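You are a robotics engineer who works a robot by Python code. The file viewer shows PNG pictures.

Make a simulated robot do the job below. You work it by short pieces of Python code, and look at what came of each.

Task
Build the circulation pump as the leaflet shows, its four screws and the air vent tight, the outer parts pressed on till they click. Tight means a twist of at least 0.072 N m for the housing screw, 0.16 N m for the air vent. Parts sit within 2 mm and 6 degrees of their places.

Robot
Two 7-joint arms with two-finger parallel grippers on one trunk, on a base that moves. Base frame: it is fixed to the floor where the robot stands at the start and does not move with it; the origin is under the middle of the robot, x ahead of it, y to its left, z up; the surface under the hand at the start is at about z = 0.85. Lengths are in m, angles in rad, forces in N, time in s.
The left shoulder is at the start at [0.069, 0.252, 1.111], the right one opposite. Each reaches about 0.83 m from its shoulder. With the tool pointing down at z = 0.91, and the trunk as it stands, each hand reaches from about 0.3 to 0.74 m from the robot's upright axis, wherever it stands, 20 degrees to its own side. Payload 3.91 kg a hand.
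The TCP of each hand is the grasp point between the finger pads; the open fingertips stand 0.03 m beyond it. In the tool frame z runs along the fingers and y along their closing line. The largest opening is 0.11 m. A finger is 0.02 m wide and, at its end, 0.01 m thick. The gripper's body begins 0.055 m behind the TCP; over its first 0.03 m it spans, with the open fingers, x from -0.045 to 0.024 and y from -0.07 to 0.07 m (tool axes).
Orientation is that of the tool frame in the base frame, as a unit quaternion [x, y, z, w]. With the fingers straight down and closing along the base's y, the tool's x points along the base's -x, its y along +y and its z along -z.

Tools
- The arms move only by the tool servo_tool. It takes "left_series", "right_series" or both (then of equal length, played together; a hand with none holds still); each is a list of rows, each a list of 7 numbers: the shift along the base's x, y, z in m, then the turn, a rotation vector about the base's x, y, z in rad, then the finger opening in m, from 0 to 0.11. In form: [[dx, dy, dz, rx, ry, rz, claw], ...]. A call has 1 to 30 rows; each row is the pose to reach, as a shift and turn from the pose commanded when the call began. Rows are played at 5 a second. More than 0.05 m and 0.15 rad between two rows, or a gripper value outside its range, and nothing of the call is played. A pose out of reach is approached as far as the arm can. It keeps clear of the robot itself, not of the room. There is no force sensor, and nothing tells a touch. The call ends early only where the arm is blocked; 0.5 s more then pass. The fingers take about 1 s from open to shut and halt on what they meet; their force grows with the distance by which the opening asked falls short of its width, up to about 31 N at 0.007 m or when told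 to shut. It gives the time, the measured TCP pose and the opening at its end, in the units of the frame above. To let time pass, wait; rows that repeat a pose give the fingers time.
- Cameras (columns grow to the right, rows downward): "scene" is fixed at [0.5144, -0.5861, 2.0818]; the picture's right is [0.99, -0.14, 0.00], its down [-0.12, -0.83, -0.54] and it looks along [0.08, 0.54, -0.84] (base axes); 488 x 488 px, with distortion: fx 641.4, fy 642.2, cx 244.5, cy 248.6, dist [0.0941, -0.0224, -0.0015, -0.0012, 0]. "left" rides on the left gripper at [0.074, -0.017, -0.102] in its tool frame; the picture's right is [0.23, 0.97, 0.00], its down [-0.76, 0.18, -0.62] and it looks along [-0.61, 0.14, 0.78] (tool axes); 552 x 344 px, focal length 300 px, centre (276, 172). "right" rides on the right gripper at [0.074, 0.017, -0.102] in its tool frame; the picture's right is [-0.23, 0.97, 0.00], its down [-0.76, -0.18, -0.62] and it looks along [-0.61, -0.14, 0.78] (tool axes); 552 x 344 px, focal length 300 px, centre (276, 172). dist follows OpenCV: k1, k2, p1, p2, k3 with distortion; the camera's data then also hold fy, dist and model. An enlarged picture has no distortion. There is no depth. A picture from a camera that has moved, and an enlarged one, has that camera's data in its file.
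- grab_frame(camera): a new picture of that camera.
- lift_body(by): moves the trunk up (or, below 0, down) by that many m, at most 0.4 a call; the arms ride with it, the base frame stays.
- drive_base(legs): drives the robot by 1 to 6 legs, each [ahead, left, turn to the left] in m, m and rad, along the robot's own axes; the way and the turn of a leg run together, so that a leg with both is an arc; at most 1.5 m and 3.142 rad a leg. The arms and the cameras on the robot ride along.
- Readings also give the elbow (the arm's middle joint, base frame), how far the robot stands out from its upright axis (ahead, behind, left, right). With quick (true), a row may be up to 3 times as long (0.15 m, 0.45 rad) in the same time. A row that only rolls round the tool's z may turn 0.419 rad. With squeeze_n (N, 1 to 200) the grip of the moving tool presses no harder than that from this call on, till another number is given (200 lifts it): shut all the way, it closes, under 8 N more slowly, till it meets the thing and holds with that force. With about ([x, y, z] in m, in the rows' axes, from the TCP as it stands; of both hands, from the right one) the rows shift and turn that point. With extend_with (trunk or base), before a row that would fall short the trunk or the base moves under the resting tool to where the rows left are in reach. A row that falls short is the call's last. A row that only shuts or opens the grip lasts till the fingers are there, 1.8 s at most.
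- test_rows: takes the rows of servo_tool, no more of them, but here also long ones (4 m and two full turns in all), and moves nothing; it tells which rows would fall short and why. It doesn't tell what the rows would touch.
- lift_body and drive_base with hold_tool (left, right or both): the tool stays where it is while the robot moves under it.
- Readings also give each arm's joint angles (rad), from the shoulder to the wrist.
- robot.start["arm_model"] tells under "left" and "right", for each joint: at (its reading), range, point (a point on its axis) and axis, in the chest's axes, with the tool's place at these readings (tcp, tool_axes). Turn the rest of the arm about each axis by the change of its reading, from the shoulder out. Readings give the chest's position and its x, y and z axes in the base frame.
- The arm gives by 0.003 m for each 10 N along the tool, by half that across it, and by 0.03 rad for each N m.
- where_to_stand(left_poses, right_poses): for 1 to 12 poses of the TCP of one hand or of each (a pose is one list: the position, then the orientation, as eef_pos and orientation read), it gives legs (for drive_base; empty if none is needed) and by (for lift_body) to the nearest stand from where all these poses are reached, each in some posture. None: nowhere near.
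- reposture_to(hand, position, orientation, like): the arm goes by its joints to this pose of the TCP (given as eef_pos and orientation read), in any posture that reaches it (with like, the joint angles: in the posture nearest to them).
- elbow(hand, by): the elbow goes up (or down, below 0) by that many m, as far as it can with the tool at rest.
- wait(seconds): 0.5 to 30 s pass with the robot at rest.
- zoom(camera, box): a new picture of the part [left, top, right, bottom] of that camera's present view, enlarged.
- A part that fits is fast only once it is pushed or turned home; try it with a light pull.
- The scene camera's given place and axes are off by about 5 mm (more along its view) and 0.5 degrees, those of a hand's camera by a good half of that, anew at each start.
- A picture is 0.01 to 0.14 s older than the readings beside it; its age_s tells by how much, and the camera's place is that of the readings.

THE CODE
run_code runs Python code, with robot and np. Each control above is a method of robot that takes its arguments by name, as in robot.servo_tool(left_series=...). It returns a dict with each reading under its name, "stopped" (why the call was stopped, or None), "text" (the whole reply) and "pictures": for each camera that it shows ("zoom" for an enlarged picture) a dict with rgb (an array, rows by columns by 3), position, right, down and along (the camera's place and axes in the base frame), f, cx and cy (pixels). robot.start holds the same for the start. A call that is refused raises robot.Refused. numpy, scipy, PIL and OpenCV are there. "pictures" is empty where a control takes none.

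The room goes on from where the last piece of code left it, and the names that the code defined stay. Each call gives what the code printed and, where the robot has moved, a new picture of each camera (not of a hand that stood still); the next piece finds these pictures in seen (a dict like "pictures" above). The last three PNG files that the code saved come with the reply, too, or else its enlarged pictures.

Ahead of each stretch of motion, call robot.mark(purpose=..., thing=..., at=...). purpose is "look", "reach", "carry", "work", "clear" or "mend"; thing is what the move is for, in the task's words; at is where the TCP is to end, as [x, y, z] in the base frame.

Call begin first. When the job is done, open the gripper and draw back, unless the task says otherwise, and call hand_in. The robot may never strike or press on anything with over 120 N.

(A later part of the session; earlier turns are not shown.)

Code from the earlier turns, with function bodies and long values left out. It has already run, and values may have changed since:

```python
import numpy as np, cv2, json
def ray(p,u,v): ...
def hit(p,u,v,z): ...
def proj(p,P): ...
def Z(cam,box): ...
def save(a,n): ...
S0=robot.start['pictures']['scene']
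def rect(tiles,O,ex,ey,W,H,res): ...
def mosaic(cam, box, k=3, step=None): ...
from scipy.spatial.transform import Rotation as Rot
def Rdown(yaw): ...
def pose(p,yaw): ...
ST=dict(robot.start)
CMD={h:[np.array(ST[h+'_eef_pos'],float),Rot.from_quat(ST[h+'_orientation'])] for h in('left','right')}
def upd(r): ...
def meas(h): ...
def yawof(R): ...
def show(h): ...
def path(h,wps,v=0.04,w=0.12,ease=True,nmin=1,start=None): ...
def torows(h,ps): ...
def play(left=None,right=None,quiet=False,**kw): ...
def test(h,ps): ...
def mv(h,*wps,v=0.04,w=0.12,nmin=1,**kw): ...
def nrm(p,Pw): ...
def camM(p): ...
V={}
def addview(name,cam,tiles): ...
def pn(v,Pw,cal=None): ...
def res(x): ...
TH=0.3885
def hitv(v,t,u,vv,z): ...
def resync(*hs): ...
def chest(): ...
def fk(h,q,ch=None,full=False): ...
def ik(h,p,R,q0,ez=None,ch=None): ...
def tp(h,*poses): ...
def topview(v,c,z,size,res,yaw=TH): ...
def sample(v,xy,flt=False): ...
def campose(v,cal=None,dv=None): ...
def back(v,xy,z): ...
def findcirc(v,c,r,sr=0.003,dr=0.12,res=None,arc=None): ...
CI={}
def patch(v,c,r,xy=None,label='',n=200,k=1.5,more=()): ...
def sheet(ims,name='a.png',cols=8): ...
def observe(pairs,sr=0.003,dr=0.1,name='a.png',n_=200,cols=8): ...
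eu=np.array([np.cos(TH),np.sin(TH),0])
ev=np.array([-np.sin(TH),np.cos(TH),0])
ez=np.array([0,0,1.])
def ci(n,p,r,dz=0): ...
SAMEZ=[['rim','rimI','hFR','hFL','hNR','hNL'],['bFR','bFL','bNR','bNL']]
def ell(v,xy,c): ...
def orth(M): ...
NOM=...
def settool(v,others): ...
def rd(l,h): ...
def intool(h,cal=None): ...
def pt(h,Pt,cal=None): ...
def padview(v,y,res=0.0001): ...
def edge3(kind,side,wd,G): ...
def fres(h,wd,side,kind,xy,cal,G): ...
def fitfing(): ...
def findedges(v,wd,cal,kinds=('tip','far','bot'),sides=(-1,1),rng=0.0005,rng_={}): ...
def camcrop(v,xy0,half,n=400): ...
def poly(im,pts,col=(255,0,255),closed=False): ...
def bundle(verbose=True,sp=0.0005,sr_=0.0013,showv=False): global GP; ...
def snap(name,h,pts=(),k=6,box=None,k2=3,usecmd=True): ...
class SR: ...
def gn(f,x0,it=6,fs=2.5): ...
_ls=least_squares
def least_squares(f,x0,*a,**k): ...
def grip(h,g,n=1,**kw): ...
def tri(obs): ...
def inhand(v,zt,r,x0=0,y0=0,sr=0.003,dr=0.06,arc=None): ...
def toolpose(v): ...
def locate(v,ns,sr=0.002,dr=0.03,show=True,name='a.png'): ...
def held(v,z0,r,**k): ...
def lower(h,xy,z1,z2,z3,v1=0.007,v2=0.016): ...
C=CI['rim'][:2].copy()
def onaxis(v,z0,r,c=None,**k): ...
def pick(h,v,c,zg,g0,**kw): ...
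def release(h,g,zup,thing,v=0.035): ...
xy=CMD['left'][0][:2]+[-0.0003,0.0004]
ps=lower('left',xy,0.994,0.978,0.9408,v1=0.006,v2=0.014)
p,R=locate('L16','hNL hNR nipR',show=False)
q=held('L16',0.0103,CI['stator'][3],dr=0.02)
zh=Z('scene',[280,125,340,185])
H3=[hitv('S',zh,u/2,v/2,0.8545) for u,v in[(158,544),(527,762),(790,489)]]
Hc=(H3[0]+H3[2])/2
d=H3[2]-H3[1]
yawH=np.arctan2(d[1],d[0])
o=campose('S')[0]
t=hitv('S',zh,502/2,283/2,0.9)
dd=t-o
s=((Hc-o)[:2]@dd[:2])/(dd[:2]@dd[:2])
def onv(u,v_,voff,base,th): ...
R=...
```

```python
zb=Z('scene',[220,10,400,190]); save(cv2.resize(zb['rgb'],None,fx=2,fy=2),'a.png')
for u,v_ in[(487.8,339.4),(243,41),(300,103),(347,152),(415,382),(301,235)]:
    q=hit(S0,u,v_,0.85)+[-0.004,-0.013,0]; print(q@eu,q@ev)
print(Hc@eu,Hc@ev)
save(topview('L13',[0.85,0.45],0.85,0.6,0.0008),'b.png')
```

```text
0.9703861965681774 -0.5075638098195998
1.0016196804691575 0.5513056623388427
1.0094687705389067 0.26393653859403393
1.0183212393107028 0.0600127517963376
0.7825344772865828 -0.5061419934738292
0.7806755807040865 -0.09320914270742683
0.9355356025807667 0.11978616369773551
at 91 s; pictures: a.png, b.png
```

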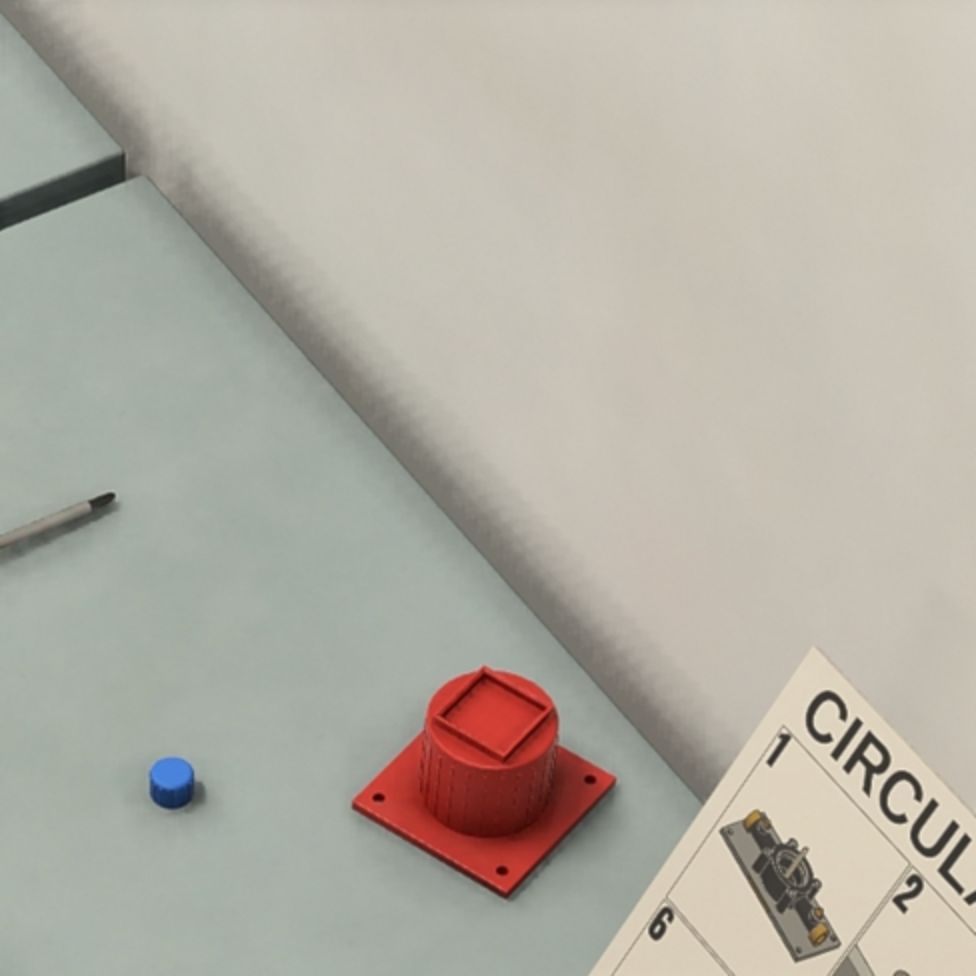

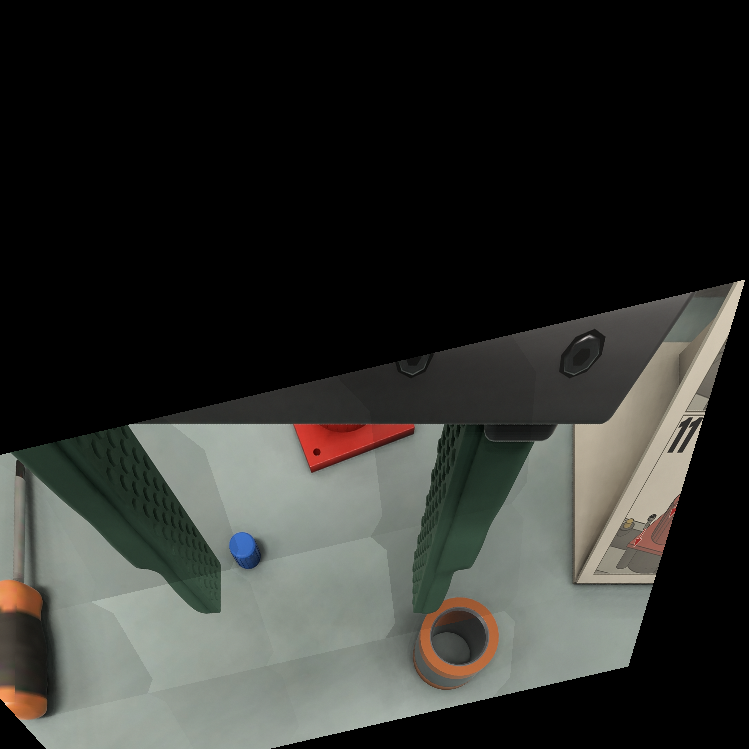

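```python
release('left',0.068,0.985,'stator')
snap('L17','left',box=[130,0,440,200],k2=4)
p,R=locate('L17','hNL hNR nipR',show=False); fs=onaxis('L17',0.9315,CI['stator'][3],dr=0.02); onaxis('L17',0.9415,CI['can'][3],dr=0.02)
save(topview('L17',C,0.92,0.12,0.0002),'b.png')
RH=Rot.from_rotvec(-0.25*ev)*Rdown(TH); print(RH.as_matrix()[:,2])
Pg=np.r_[Hc[:2],0.887]-0.015*RH.as_matrix()[:,2]
for a in(0.09,0.1,0.11,0.12):
    print(a,tp('left',(Pg+[0,0,.06]-a*eu,RH),(Pg-a*eu,RH))[:200], ik('left',Pg-a*eu,RH,np.array(ST['left_joint angles']),ez=1.14)[0].round(2))
```

```text
left t 92.3 pos [0.472  0.1936 0.9845] yaw 0.387 err mm [-1.5  0.2 -0.5] mrad [ 0.  0. -2.] w 0.0681 q [ 2.02  0.24 -1.75  1.93  1.61 -1.39  1.68] stop: None
L17 dv [-0.11 -0.11 -0.07 -0.11  0.02 -0.35] rms 0.04 tool [0.4731 0.1939 0.9849] tool-cmd [-0.34  0.5  -0.1 ] [-0.4  0.2 -0.7]
if on axis: z 0.9327 r 27.06 side 0.98 | by size: z 0.9327 off [-0.5  0.8] | share 0.96
if on axis: z 0.9415 r 16.82 side 0.66 | by size: z 0.9417 off [-0.4  0.5] | share 0.92
[ 0.228967    0.09371677 -0.96891242]
0.09 every row is in reach [ 1.74  0.03 -1.61  0.51  1.4  -1.18  0.52]
0.1 every row is in reach [ 1.74  0.1  -1.61  0.66  1.37 -1.19  0.6 ]
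0.11 every row is in reach [ 1.74  0.15 -1.61  0.77  1.34 -1.2   0.67]
0.12 every row is in reach [ 1.74  0.19 -1.62  0.87  1.32 -1.21  0.73]
at 92 s; pictures: scene, left, b.png
```

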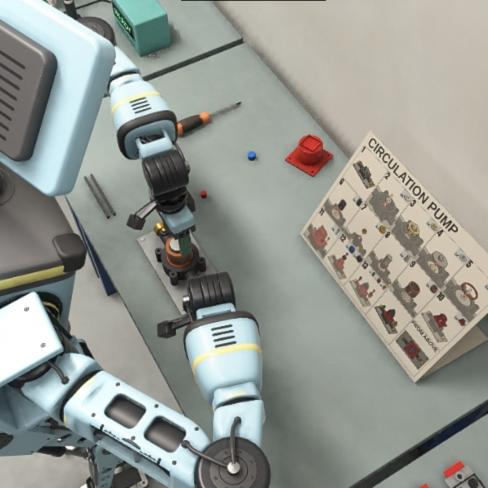

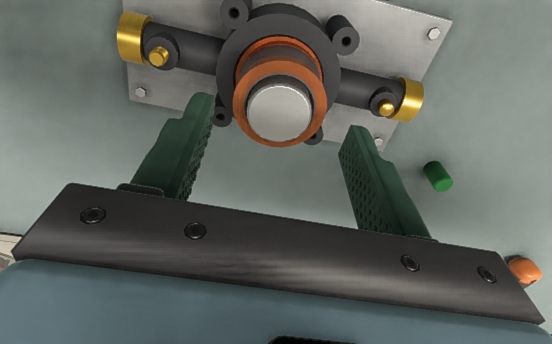

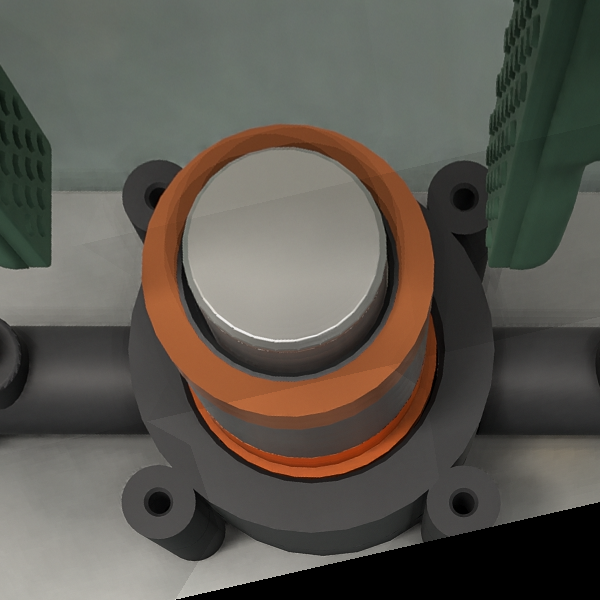

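```python
p=CMD['left'][0].copy(); Ph=Pg+[0,0,0.05]-0.012*eu
ps=path('left',[(p+0.04*eu+0.01*ev+[0,0,0.005],None,0.07),(Ph-0.13*eu+[0,0,0.02],RH,0.082)]); print(test('left',ps))
robot.mark(purpose='reach',thing='red motor housing',at=list(Pg))
play(left=ps)
def drive(legs,**kw):
    b0=np.array(ST['robot x, y, heading']); r=upd(robot.drive_base(legs=legs,**kw)); b1=np.array(ST['robot x, y, heading'])
    Rz=Rot.from_euler('z',b1[2]-b0[2])
    for h in('left','right'):
        if kw.get('hold_tool') not in(h,'both'): CMD[h]=[np.r_[b1[:2],0]+Rz.apply(CMD[h][0]-np.r_[b0[:2],0]),Rz*CMD[h][1]]
    print('base',b1,'moved',(b1-b0).round(4),r['stopped']); show('left'); show('right'); return r
drive([[0.10,0,0]])
if not ST['stopped']:
    ps=path('left',[(Ph,RH,0.082)]); play(left=ps+[ps[-1]])
    snap('L18','left',box=[60,0,500,230],k2=4)
    save(topview('L18',Hc,0.8545,0.2,0.0002),'b.png')
```

```text
every row is in reach
left t 94.6 pos [0.6855 0.4111 0.9719] yaw 0.383 err mm [-0.1  1.1  0.4] mrad [ 0.  1. -5.] w 0.081 q [ 1.95  0.28 -1.78  1.11  1.5  -1.24  0.85] stop: None
base [0.2218 0.0957 0.388 ] moved [ 0.0929  0.0398 -0.003 ] None
left t 96.3 pos [0.7793 0.4462 0.9715] yaw 0.383 err mm [-0.3 -2.  -0. ] mrad [ 1. -1. -2.] w 0.081 q [ 1.95  0.28 -1.78  1.11  1.5  -1.23  0.85] stop: None
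right t 96.3 pos [ 0.6182 -0.0317  0.982 ] yaw 0.390 err mm [ 0.7 -0.3  2. ] mrad [3. 5. 5.] w 0.0222 q [ 2.05  1.17 -1.83  2.44 -1.64  1.44 -1.87] stop: None
left t 97.1 pos [0.8046 0.4588 0.9507] yaw 0.383 err mm [-1.3 -0.5 -0.8] mrad [ 0.  1. -5.] w 0.081 q [ 1.89  0.19 -1.76  0.87  1.51 -1.21  0.72] stop: None
at 97 s; pictures: scene, right, left, b.png
```

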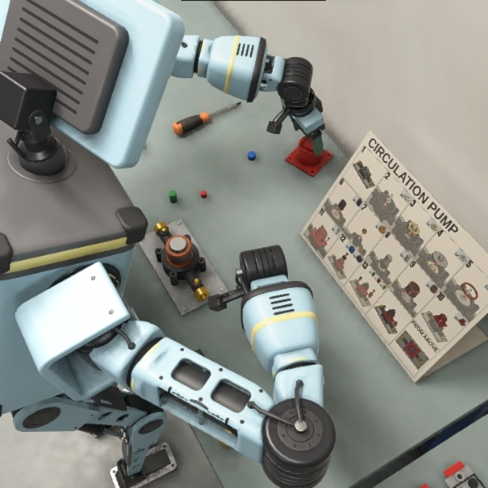

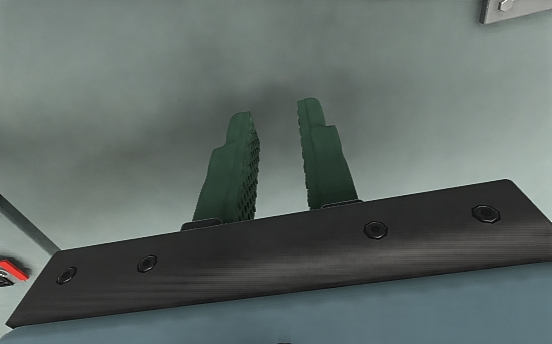

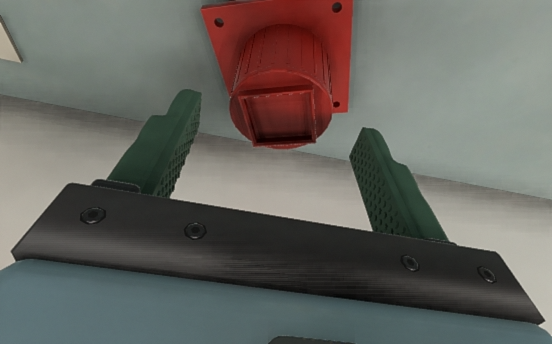

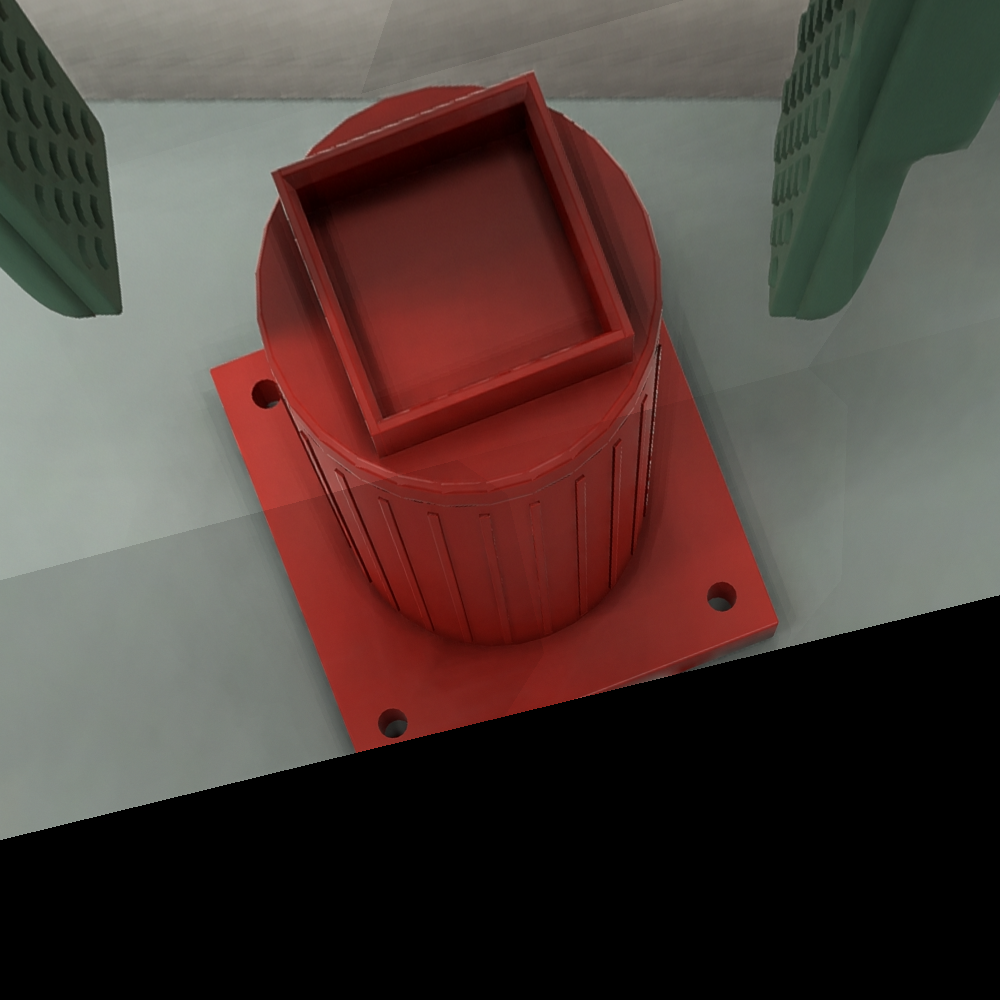

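```python
ci('k0',H3[0],.0028); ci('k1',H3[1],.0028); ci('k2',H3[2],.0028); ci('k3',H3[0]+H3[2]-H3[1],.0028); SAMEZ.append(['k0','k1','k2','k3'])
observe(dict(k0='S L18',k1='S L18',k2='S',k3='L18'),sr=0.0015,dr=0.08,n_=240)
bundle(['k0','k1','k2','k3'])
Hc=(CI['k0'][:3]+CI['k2'][:3])/2; Hc2=(CI['k1'][:3]+CI['k3'][:3])/2; print(Hc,Hc2); Hc=(Hc+Hc2)/2
p,R=toolpose('L18'); e=p-CMD['left'][0]; print(e,(R*CMD['left'][1].inv()).as_rotvec())
Pg=np.r_[Hc[:2],0.887]-0.015*RH.as_matrix()[:,2]
robot.mark(purpose='reach',thing='red motor housing',at=list(Pg))
ps=path('left',[(Pg-e+[0,0,0.02]-0.003*eu,None,0.078),(Pg-e,None,0.076)],v=0.018); ps+=[(ps[-1][0],ps[-1][1],0.0)]
play(left=ps)
snap('L19','left',box=[60,0,500,230],k2=4)
save(topview('L19',Hc,0.8545,0.2,0.00025),'b.png')
```

```text
k0 S [-0.16  0.18] r 2.72 rms 0.07 share 0.96
k0 L18 [0.03 1.29] r 2.93 rms 0.02 share 1.00
k1 S [-0.07  0.17] r 2.77 rms 0.06 share 0.86
k1 L18 [0.6  1.19] r 2.94 rms 0.02 share 1.00
k2 S [-0.04 -0.09] r 2.75 rms 0.06 share 1.00
k3 L18 [0.23 1.68] r 2.88 rms 0.04 share 0.94
cost 27.3 n 235 G [ 9.15  1.26 29.41  0.74]
scene [ 1.5 -4.3 -0.3  5.1 -6.3  2.7] sd [1.7 1.9 1.1 1.3 1.2 0.6]
left [-1.6  1.3 -5.1  4.7 -5.1 -1.6] sd [0.2 0.3 0.3 1.4 1.2 0.5]
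right [-0.7  1.9 -1.2  0.5 -0.1  0.7] sd [0.2 0.3 0.3 1.5 1.2 0.5]
k0 [770.74 467.38 854.62   2.86] sd [0.4 0.6 0.8 0.1]
k1 [818.87 416.18 854.62   2.88] sd [0.4 0.5 0.8 0.1]
k2 [869.95 463.9  854.62   2.75] sd [0.5 0.6 0.8 0.2]
k3 [821.93 515.51 854.62   2.87] sd [0.5 0.8 0.8 0.1]
[0.82034747 0.46564196 0.85461735] [0.82039896 0.46584743 0.85461769]
[-0.00061293 -0.00064968 -0.00067677] [-0.00060069  0.00121588 -0.00328609]
left t 99.2 pos [0.8177 0.4638 0.9015] yaw 0.383 err mm [ 0.1 -1.2 -0.7] mrad [-2.  4. -5.] w 0.0596 q [ 1.78  0.09 -1.74  0.65  1.5  -1.15  0.6 ] stop: None
at 99 s; pictures: scene, left, a.png, b.png
```

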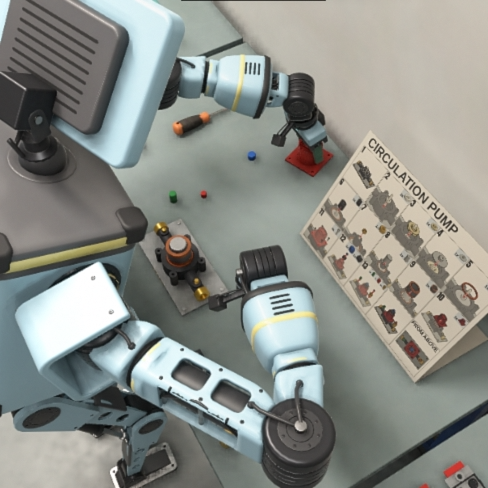

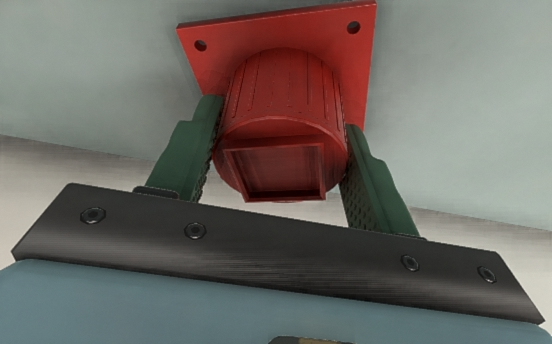

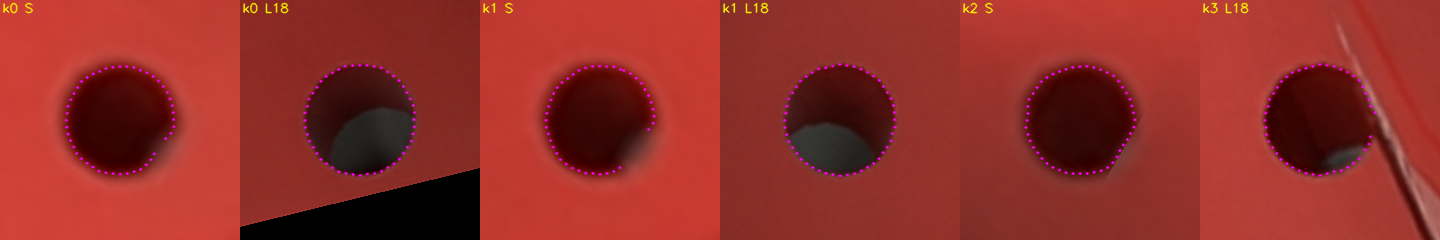

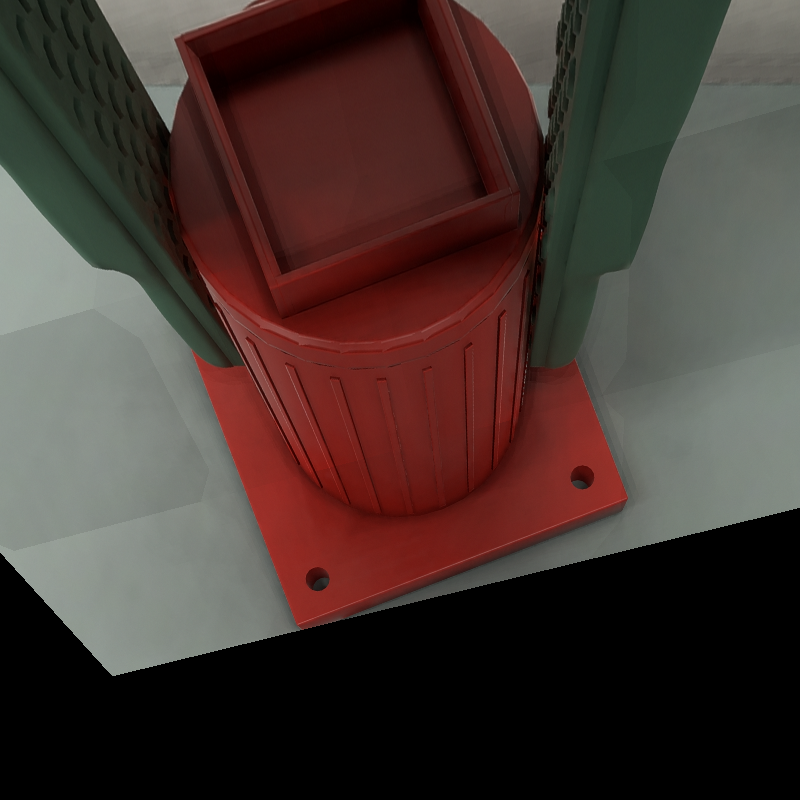

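```python
def holes(v,guess,z,sr=0.002):
    out=[]; ims=[]
    for g in guess:
        f=findcirc(v,np.r_[g[:2],z],0.00288,sr,0.08); out.append(f['c']); ims.append(patch(v,f['c'],f['r'],f['xy'],v,200)); print('hole',f['c'].round(4),'r %.2f share %.2f'%(f['r']*1000,f['share']))
    return out,ims
(a0,a1),ims=holes('L19',[CI['k0'],CI['k1']],CI['k0'][2]); print('spacing',np.linalg.norm(a0-a1))
SP=np.mean([np.linalg.norm(CI[a][:2]-CI[b][:2]) for a,b in(('hNL','hNR'),('hFL','hFR'),('hNL','hFL'),('hNR','hFR'))]); print('posts',SP)
d=CI['hFL'][:2]+CI['hNL'][:2]-CI['hFR'][:2]-CI['hNR'][:2]; d2=CI['hFL'][:2]-CI['hNL'][:2]+CI['hFR'][:2]-CI['hNR'][:2]
YP=(np.arctan2(-d[0],d[1])+np.arctan2(d2[1],d2[0]))/2; print('pump yaw',YP)
C=np.mean([CI[n][:2] for n in('hFL','hFR','hNL','hNR')],0); print(C,CI['rim'])
# rescale along the rays so the spacing is right, then housing frame in the tool
p,R=toolpose('L19'); o=campose('L19')[0]; s=SP/np.linalg.norm(a0-a1); a0=o+(a0-o)*s; a1=o+(a1-o)*s; print('s',s,a0[2])
e_v=(a0-a1)/np.linalg.norm(a0-a1); e_u=np.cross(e_v,ez); hc=(a0+a1)/2+e_u*SP/2
HT=(R.inv().apply(hc-p),R.inv()*Rot.from_matrix(np.stack([e_u,e_v,ez],1))); print(HT[0],np.arctan2(e_u[1],e_u[0]))
def toolfor(T,c,yaw):
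    Rt=Rot.from_euler('z',yaw)*T[1].inv(); return np.array(c)-Rt.apply(T[0]),Rt
robot.mark(purpose='carry',thing='red motor housing',at=list(toolfor(HT,[*C,0.8995],YP)[0]))
p=CMD['left'][0].copy()
ps=path('left',[(p+[0,0,0.025]-0.004*eu,),(p+[0,0,0.085]-0.06*eu,)]); play(left=ps)
drive([[-0.125,0,0]])
tp_,tR=toolfor(HT,[*C,0.956],YP)
ps=path('left',[(tp_+0.04*eu+0.015*ev+[0,0,0.004],tR),(tp_,tR)]); print(test('left',ps+[(toolfor(HT,[*C,0.899],YP)[0],tR,0)]))
```

```text
hole [0.7711 0.4678 0.8546] r 2.96 share 1.00
hole [0.8197 0.4162 0.8546] r 2.96 share 1.00
spacing 0.07085231177386402
posts 0.06998246545628166
pump yaw 0.3865489121455846
[0.47401362 0.19305328] [0.47401812 0.19305247 0.89463682 0.04189065]
s 0.9877231060525081 0.8562463460695635
[8.41137872e-03 2.86249753e-05 4.53745430e-02] 0.7553522306911682
left t 100.4 pos [0.7604 0.4418 0.9874] yaw 0.383 err mm [-1.6 -0.5  0.2] mrad [-2.  4. -5.] w 0.0596 q [ 1.99  0.34 -1.78  1.24  1.5  -1.27  0.92] stop: None
base [0.1073 0.0427 0.387 ] moved [-0.1147 -0.0531 -0.001 ] None
left t 102.3 pos [0.6445 0.3933 0.9866] yaw 0.383 err mm [-3.2  4.7 -0.6] mrad [-2.  4. -4.] w 0.0596 q [ 1.99  0.34 -1.78  1.24  1.5  -1.27  0.92] stop: None
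right t 102.3 pos [ 0.5023 -0.0788  0.9796] yaw 0.390 err mm [-0.4  6.1 -0.4] mrad [3. 5. 6.] w 0.0222 q [ 2.06  1.17 -1.83  2.44 -1.63  1.44 -1.87] stop: None
every row is in reach
at 102 s; pictures: scene, right, left
```

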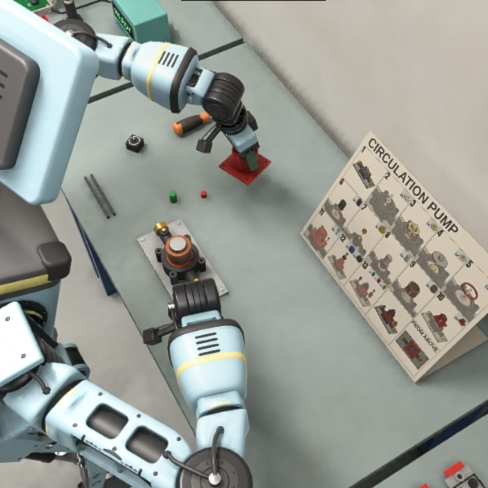

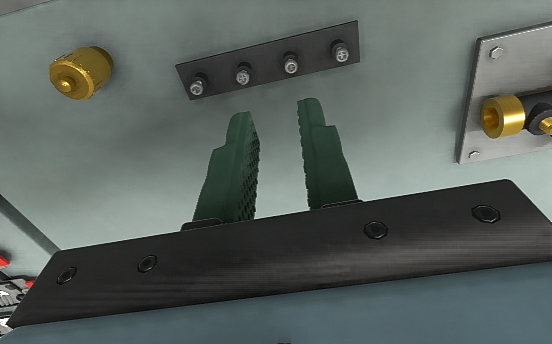

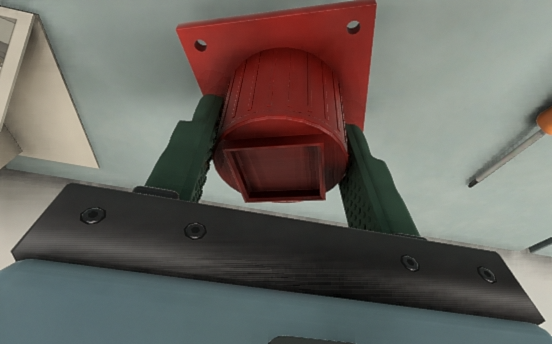

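```python
def resync(*hs):
    for h in hs or('left','right'):
        t=robot.grab_frame(camera=h)['pictures'][h]; a,M=NOM[h]; Rc=Rot.from_matrix(camM(t)@M.T); pm,Rm=meas(h); pf,Rf=fk(h,ST[h+'_joint angles'])
        R=Rot.concatenate([Rc,Rm,Rf]).mean(); ps=[np.array(t['position'])-R.apply(a),pm,pf]; p=np.mean(ps,0)
        print(h,'resync',((p-CMD[h][0])*1000).round(1),((R*CMD[h][1].inv()).as_rotvec()*1000).round(1),'spread',(np.std(ps,0)*1000).round(1)); CMD[h]=[p,R]
resync()
ps=path('left',[(tp_+0.04*eu+0.015*ev+[0,0,0.004],tR),(tp_,tR)])
robot.mark(purpose='carry',thing='red motor housing',at=list(toolfor(HT,[*C,0.8995],YP)[0]))
play(left=ps+[ps[-1]])
snap('L20','left',box=[60,0,500,230],k2=4); snap('R25','right',box=[30,0,460,160],k2=6)
save(topview('L20',C,0.93,0.2,0.00022),'b.png')
save(cv2.resize(Z('scene',[135,200,225,290])['rgb'],None,fx=2,fy=2),'a.png')
```

```text
left resync [-2.4  5.2 -0.7] [-1.7  5.3 -4. ] spread [0.6 0.4 0.2]
right resync [0.  6.2 0.3] [2.9 3.7 4.3] spread [0.5 0.4 0.5]
left t 104.2 pos [0.4683 0.1915 1.0034] yaw 0.021 err mm [-2.8 -1.5  1.3] mrad [4. 2. 3.] w 0.0596 q [ 2.08  0.29 -1.75  2.04  1.4  -1.34  1.42] stop: None
at 104 s; pictures: scene, left, b.png, a.png
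```

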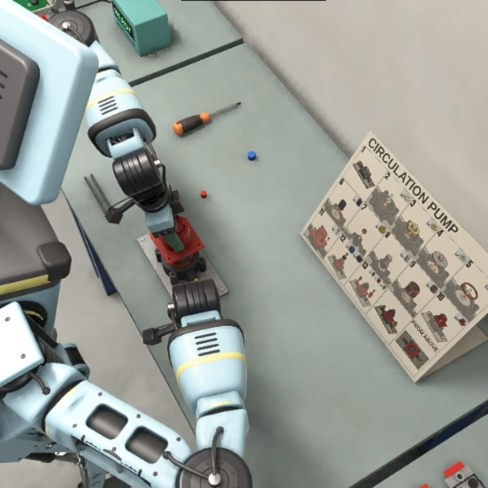

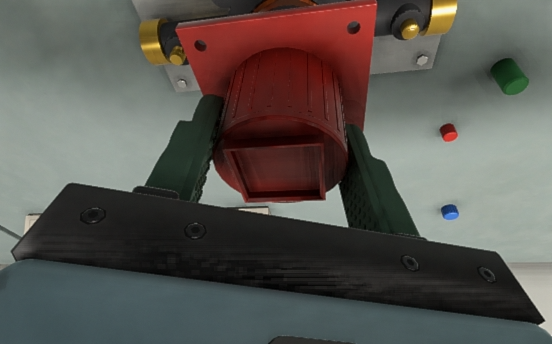

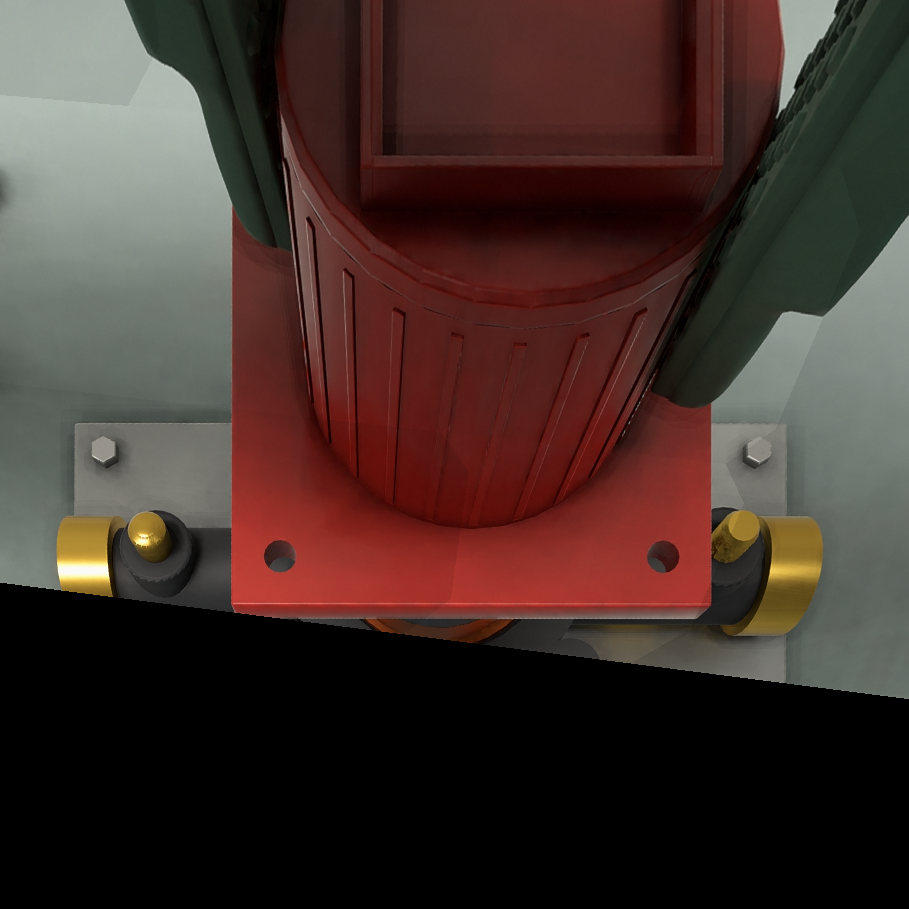

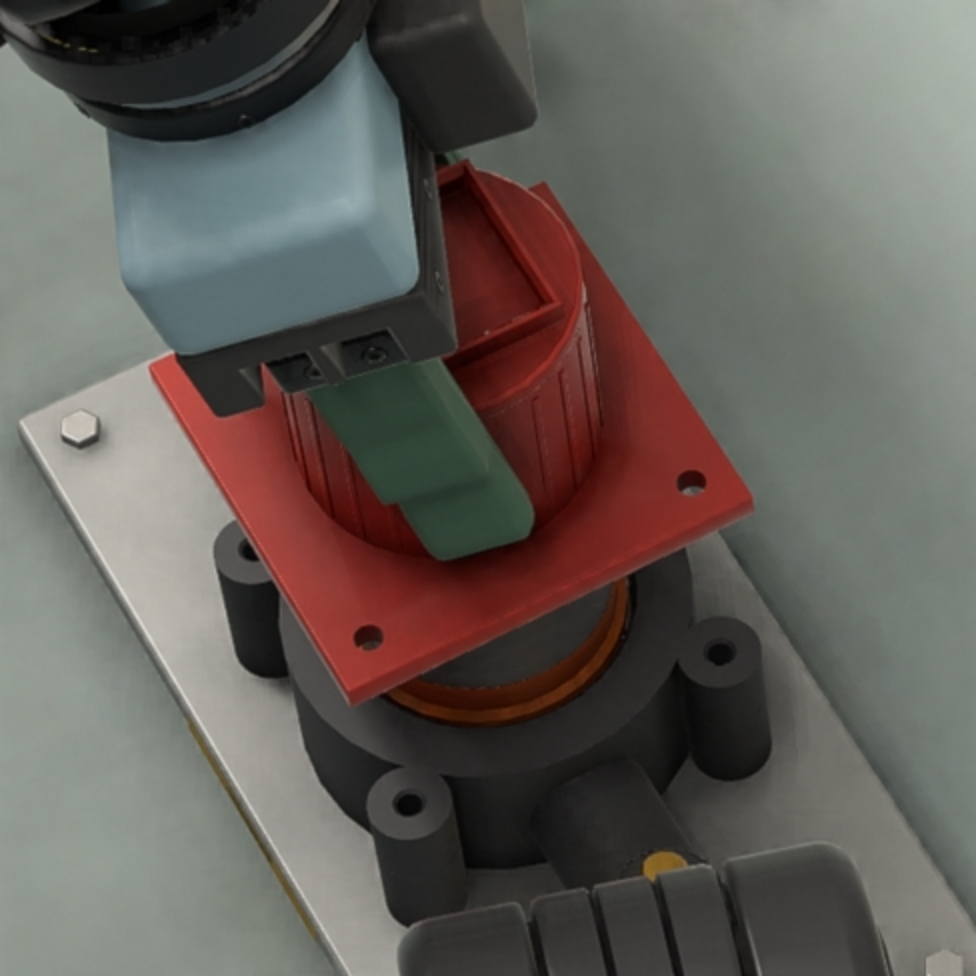

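```python
def sceneview(name,pts,k=6):
    tiles=[]
    for q in pts:
        u,v_=proj(S0,np.array(q)+[0.004,0.013,0]); t=488/k; tiles.append(Z('scene',[u-t/2,v_-t/2,u+t/2,v_+t/2]))
    addview(name,'scene',tiles)
def ctr(v,c,r,sr=0.003,dr=0.1):
    f=findcirc(v,np.array(c[:3]),r,sr,dr)
    return (None,None) if f is None else (pn(v,f['c']),f)
def fithousing(vs,c0,yaw0,tiltsd=0.006):
    Rm=Rot.from_euler('z',yaw0); loc={n:np.array([a,b,0])*SP/2 for n,(a,b) in dict(FR=(1,-1),FL=(1,1),NR=(-1,-1),NL=(-1,1)).items()}; obs=[]; ims=[]
    for v,ns in vs.items():
        for n in ns.split():
            xy,f=ctr(v,c0+Rm.apply(loc[n]),0.00285,0.004)
            obs.append((v,n,xy)); ims.append(patch(v,f['c'],f['r'],f['xy'],v+' '+n,200))
    def g(x):
        R=Rot.from_rotvec(x[3:])*Rm; o=[x[3:5]/tiltsd]
        for v,n,xy in obs:
            q=x[:3]+R.apply(loc[n]); o.append((pn(v,q)-xy)*np.linalg.norm(q-V[v]['pos'])/0.0001)
        return np.concatenate(o)
    s=_ls(g,np.r_[c0,0,0,0],x_scale=1e-3); print('housing',s.x[:3].round(4),'off C',((s.x[:2]-C)*1000).round(2),'rot mrad',(s.x[3:]*1000).round(1),'res',s.fun.round(1)); sheet(ims)
    return s.x
p,R=locate('L20','nipR bFL bFR',show=False,dr=0.08)
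print('by in-hand pose',p+R.apply(HT[0]),(R*HT[1]*Rot.from_euler('z',-YP)).as_rotvec())
sceneview('S20',[[*C,0.93]])
for n in('hNR','hFR'): f=findcirc('S20',CI[n][:3],CI[n][3],0.002,0.03); print(n,(f['c']-CI[n][:3])*1000)
x=fithousing({'L20':'NL NR','S20':'NR FR'},p+R.apply(HT[0]),YP)
```

```text
L20 dv [ 0.91 -0.39  0.94  2.49  6.75  1.87] rms 0.13 tool [0.4703 0.1925 1.0032] tool-cmd [-0.83 -0.53  1.18] [4.5 8.7 3.8]
by in-hand pose [0.47278568 0.19274366 0.95715785] [0.00450489 0.00867384 0.00380888]
hNR [ 0.03728909 -0.10075232  0.        ]
hFR [ 0.02504318 -0.00642934  0.        ]
housing [0.4726 0.1926 0.9576] off C [-1.38 -0.49] rot mrad [ 4.4  2.3 -0.4] res [ 0.7  0.4  0.7 -0.5 -1.6 -2.2  1.1 -2.2  1.6 -0.2]
at 104 s; pictures: a.png
```

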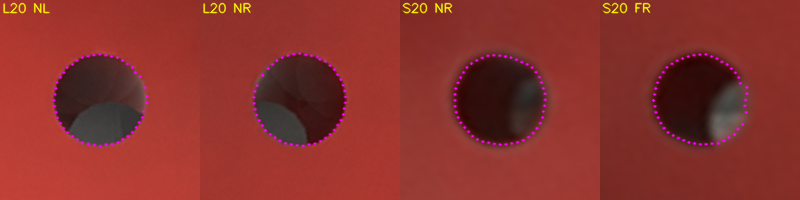

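```python
p=CMD['left'][0]+[0.001,0.0011,-0.0165]; R=Rot.from_rotvec([-0.003,-0.002,0])*CMD['left'][1]
ps=path('left',[(p,R)],nmin=3); play(left=ps+[ps[-1]])
snap('L21','left',box=[60,0,500,130],k2=5); sceneview('S21',[[*C,0.92]])
ci('nipL',np.r_[2*C-CI['nipR'][:2],0.9],.004)
p,R=locate('L21','nipR',show=False)
print('by in-hand pose',p+R.apply(HT[0]),(R*HT[1]*Rot.from_euler('z',-YP)).as_rotvec())
x=fithousing({'L21':'NL NR','S21':'NR FR'},p+R.apply(HT[0]),YP)
save(topview('L21',C,0.91,0.22,0.00022),'b.png')
```

```text
left t 105.2 pos [0.4707 0.1934 0.9856] yaw 0.017 err mm [-1.4 -0.7  0. ] mrad [-3.  0.  0.] w 0.0596 q [ 2.05  0.29 -1.78  2.04  1.35 -1.32  1.42] stop: None
L21 dv [-0.2  -0.23  0.36 -0.21 -0.14 -0.13] rms 0.08 tool [0.4716 0.1935 0.9859] tool-cmd [-0.52 -0.53  0.39] [-1.8 -0.3  0.8]
by in-hand pose [0.47459716 0.1934059  0.93989986] [-0.00478301 -0.00225603  0.00078366]
housing [0.4744 0.1934 0.9401] off C [0.43 0.32] rot mrad [-0.7 -0.   1.3] res [-0.1 -0.   0.5 -0.  -0.9 -1.2  1.1 -1.1  0.2 -0. ]
at 105 s; pictures: scene, left, a.png, b.png
```

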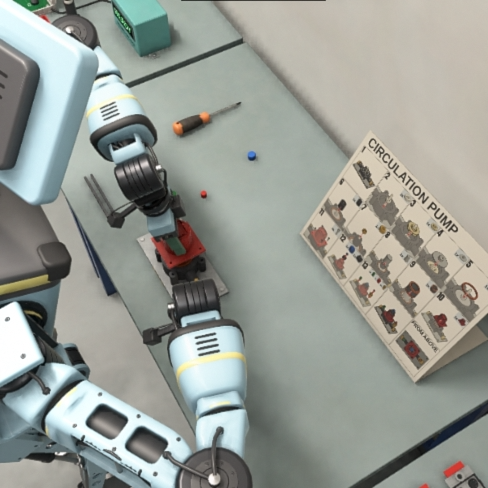

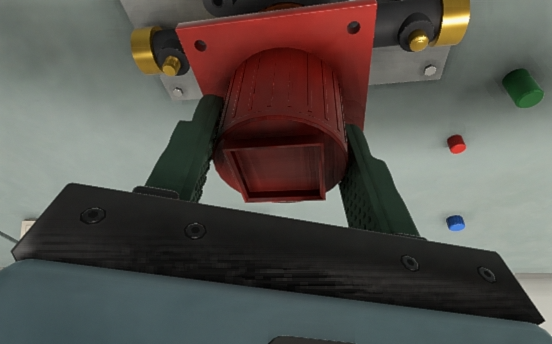

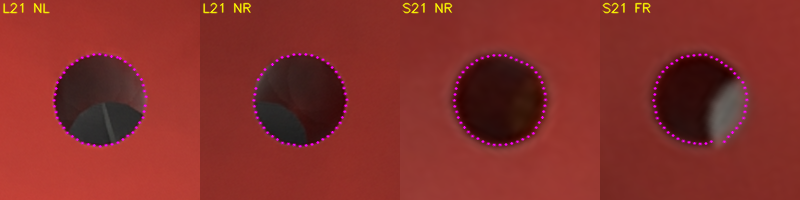

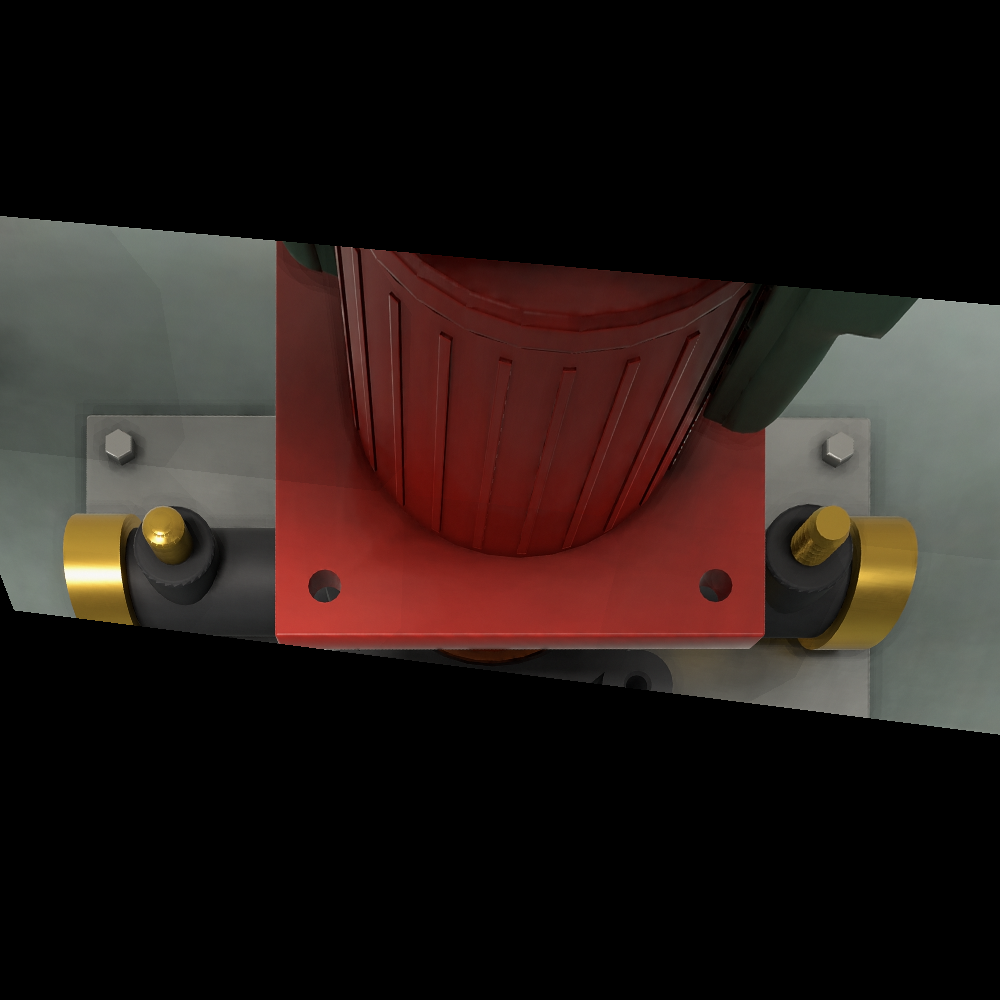

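```python
p=CMD['left'][0]+[-0.0008,0.0002,0]
ps=path('left',[(p+[0,0,-0.001],),(p+[0,0,-0.009],)],v=0.003,ease=False); play(left=ps)
snap('L22','left',box=[60,0,500,130],k2=5); sceneview('S22',[[*C,0.915]])
pp,R=locate('L22','nipR',show=False); x=fithousing({'L22':'NL NR','S22':'NR FR'},pp+R.apply(HT[0]),YP)
if x[2]<0.9328:
    p=CMD['left'][0]+np.r_[0.6*(C-x[:2]),0.9025-x[2]]
    ps=path('left',[(p,)],v=0.009); play(left=ps+[ps[-1]])
    snap('L23','left',box=[60,0,500,130],k2=5); sceneview('S23',[[*C,0.9]])
    pp,R=locate('L23','nipR',show=False); x=fithousing({'L23':'NL NR','S23':'NR FR'},pp+R.apply(HT[0]),YP)
    save(topview('L23',C,0.9,0.2,0.0002),'b.png')
```

```text
left t 106.3 pos [0.4698 0.1929 0.9772] yaw 0.017 err mm [-1.5 -1.4  0.6] mrad [-3.  0.  0.] w 0.0596 q [ 2.03  0.29 -1.79  2.04  1.33 -1.31  1.43] stop: None
L22 dv [-0.24 -0.07  0.45 -0.15 -0.2  -0.08] rms 0.10 tool [0.4709 0.1937 0.9773] tool-cmd [-0.43 -0.54  0.75] [-2.  -0.6  0.9]
housing [0.4737 0.1936 0.9317] off C [-0.36  0.51] rot mrad [-2.2 -1.2  1. ] res [-0.4 -0.2  1.5 -0.1 -1.3 -0.8  1.1 -0.4  0.4 -0. ]
left t 107.6 pos [0.471  0.1945 0.9476] yaw 0.017 err mm [-0.5  0.5  0.3] mrad [-3.  0.  0.] w 0.0596 q [ 2.    0.28 -1.84  2.03  1.27 -1.27  1.45] stop: None
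L23 dv [-0.49 -0.01  0.29 -0.12 -0.1  -0.08] rms 0.09 tool [0.4705 0.1942 0.9481] tool-cmd [-0.98  0.24  0.78] [-1.4 -0.1  1.1]
housing [0.4735 0.1941 0.9021] off C [-0.52  1.03] rot mrad [0.2 0.7 2.4] res [ 0.   0.1 -0.1 -0.  -0.3 -0.8  0.5 -0.8  0.1 -0.1]
at 108 s; pictures: scene, left, a.png, b.png
```

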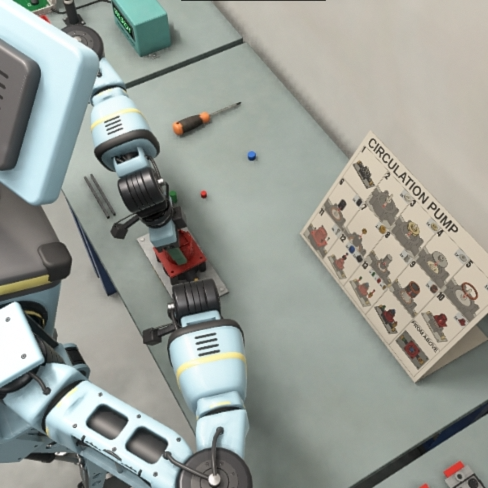

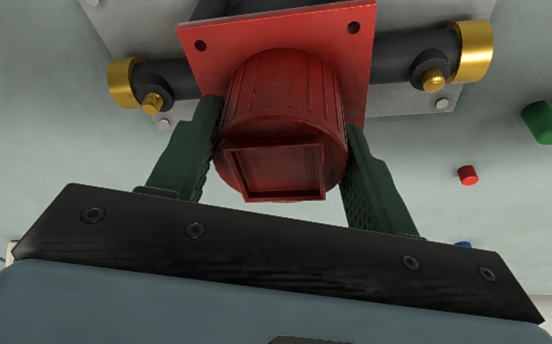

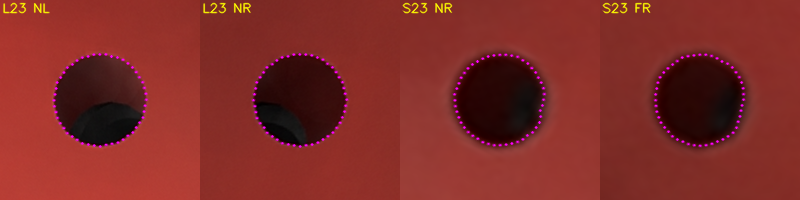

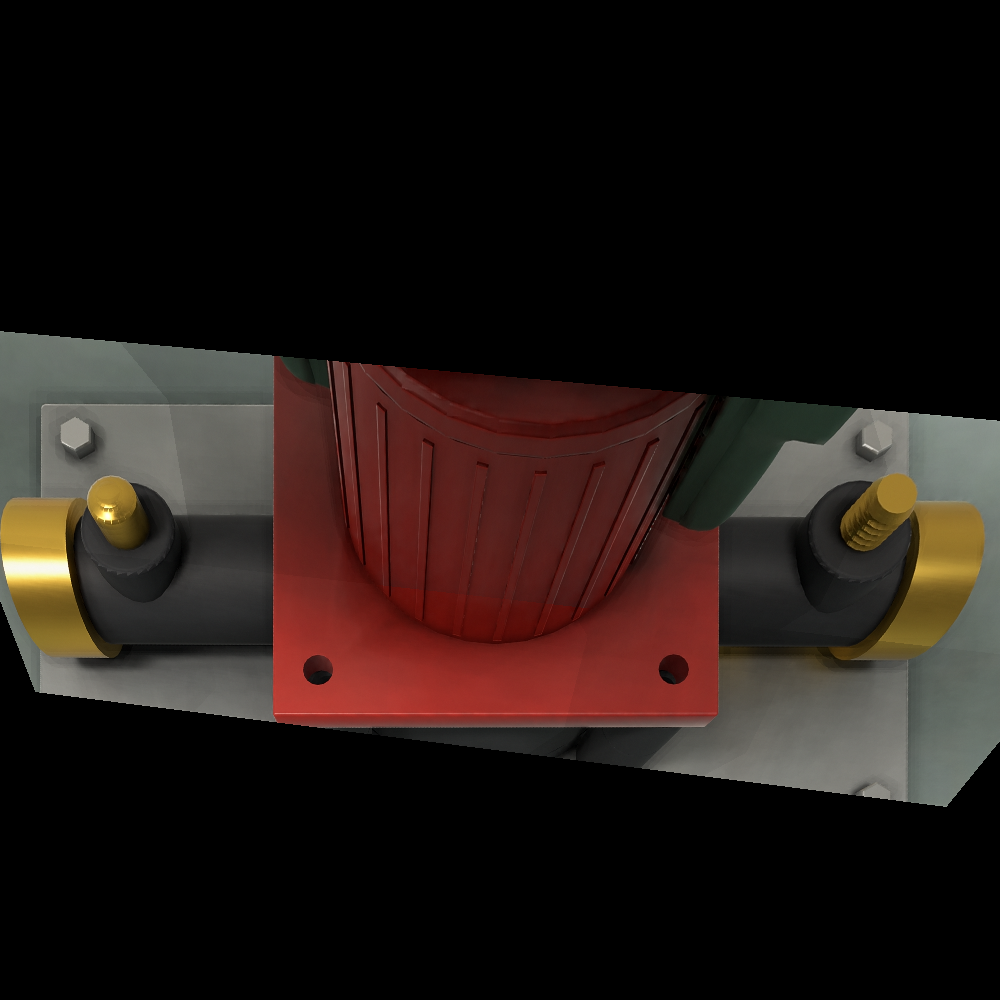

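```python
p=CMD['left'][0]+[0.0005,-0.001,0]; R=Rot.from_rotvec([0,0,-0.002])*CMD['left'][1]
play(left=[(p+[0,0,-0.0006],R,0),(p+[0,0,-0.0016],R,0),(p+[0,0,-0.0026],R,0),(p+[0,0,-0.0026],R,0)])
snap('L24','left',box=[60,0,500,130],k2=5); sceneview('S24',[[*C,0.9]])
pp,R=locate('L24','nipR',show=False); x=fithousing({'L24':'NL NR','S24':'NR FR'},pp+R.apply(HT[0]),YP)
```

```text
left t 108.5 pos [0.4702 0.1943 0.9465] yaw 0.020 err mm [-1.8  1.3  1.8] mrad [1. 4. 5.] w 0.0596 q [ 2.    0.27 -1.84  2.02  1.27 -1.27  1.45] stop: None
L24 dv [-0.31 -0.27  0.74 -0.26 -0.27 -0.17] rms 0.09 tool [0.4709 0.1932 0.9467] tool-cmd [-1.08  0.25  1.97] [0.1 1.6 2.2]
housing [0.4736 0.1931 0.9011] off C [-0.39  0.08] rot mrad [ 0.2 -0.2  0.3] res [ 0.  -0.   1.2 -0.2 -1.2 -0.8  0.7 -0.6  0.8 -0.1]
at 109 s; pictures: scene, a.png
```

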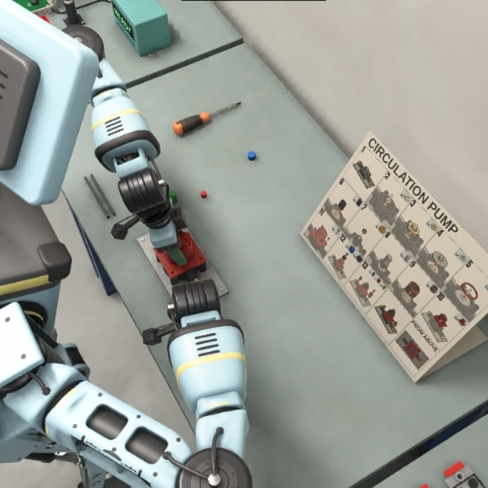

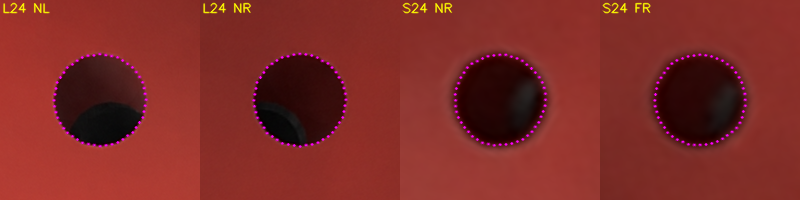

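```python
def sideview(v,c,e1,w,h_,res):
    """vertical plane through c along e1"""
    a=np.arange(-w/2,w/2,res); b=np.arange(h_/2,-h_/2,-res); Pw=np.array(c)+a[None,:,None]*np.array(e1)+b[:,None,None]*ez
    return sample(v,pn(v,Pw))
def grid(im,res,step=0.001,lab=True):
    im=im.copy(); H_,W_=im.shape[:2]
    for k in range(-60,61):
        y=int(round(H_/2-k*step/res)); 
        if 0<=y<H_: cv2.line(im,(0,y),(25 if k%5==0 else 10,y),(255,255,0),1)
        if k%5==0 and 0<=y<H_: cv2.putText(im,str(round(k*step*1000)),(27,y+4),0,0.4,(255,255,0),1)
        x=int(round(W_/2+k*step/res))
        if 0<=x<W_: cv2.line(im,(x,H_-1),(x,H_-(25 if k%5==0 else 10)),(255,255,0),1)
    return im
def bright(im,g=0.6): return (255*(im/255.)**g).astype(np.uint8)
eu=np.array([np.cos(YP),np.sin(YP),0]); ev=np.array([-np.sin(YP),np.cos(YP),0]); TH=YP
im1=grid(bright(sideview('L24',x[:3]-0.0437*eu-0.03*ev,-ev,0.04,0.024,0.00005)),0.00005)
im2=grid(bright(sideview('S24',x[:3]-0.0437*ev-0.03*eu,eu,0.04,0.024,0.00005)),0.00005)
sheet([im1,im2],cols=2)
```

```text
at 109 s; pictures: a.png
```

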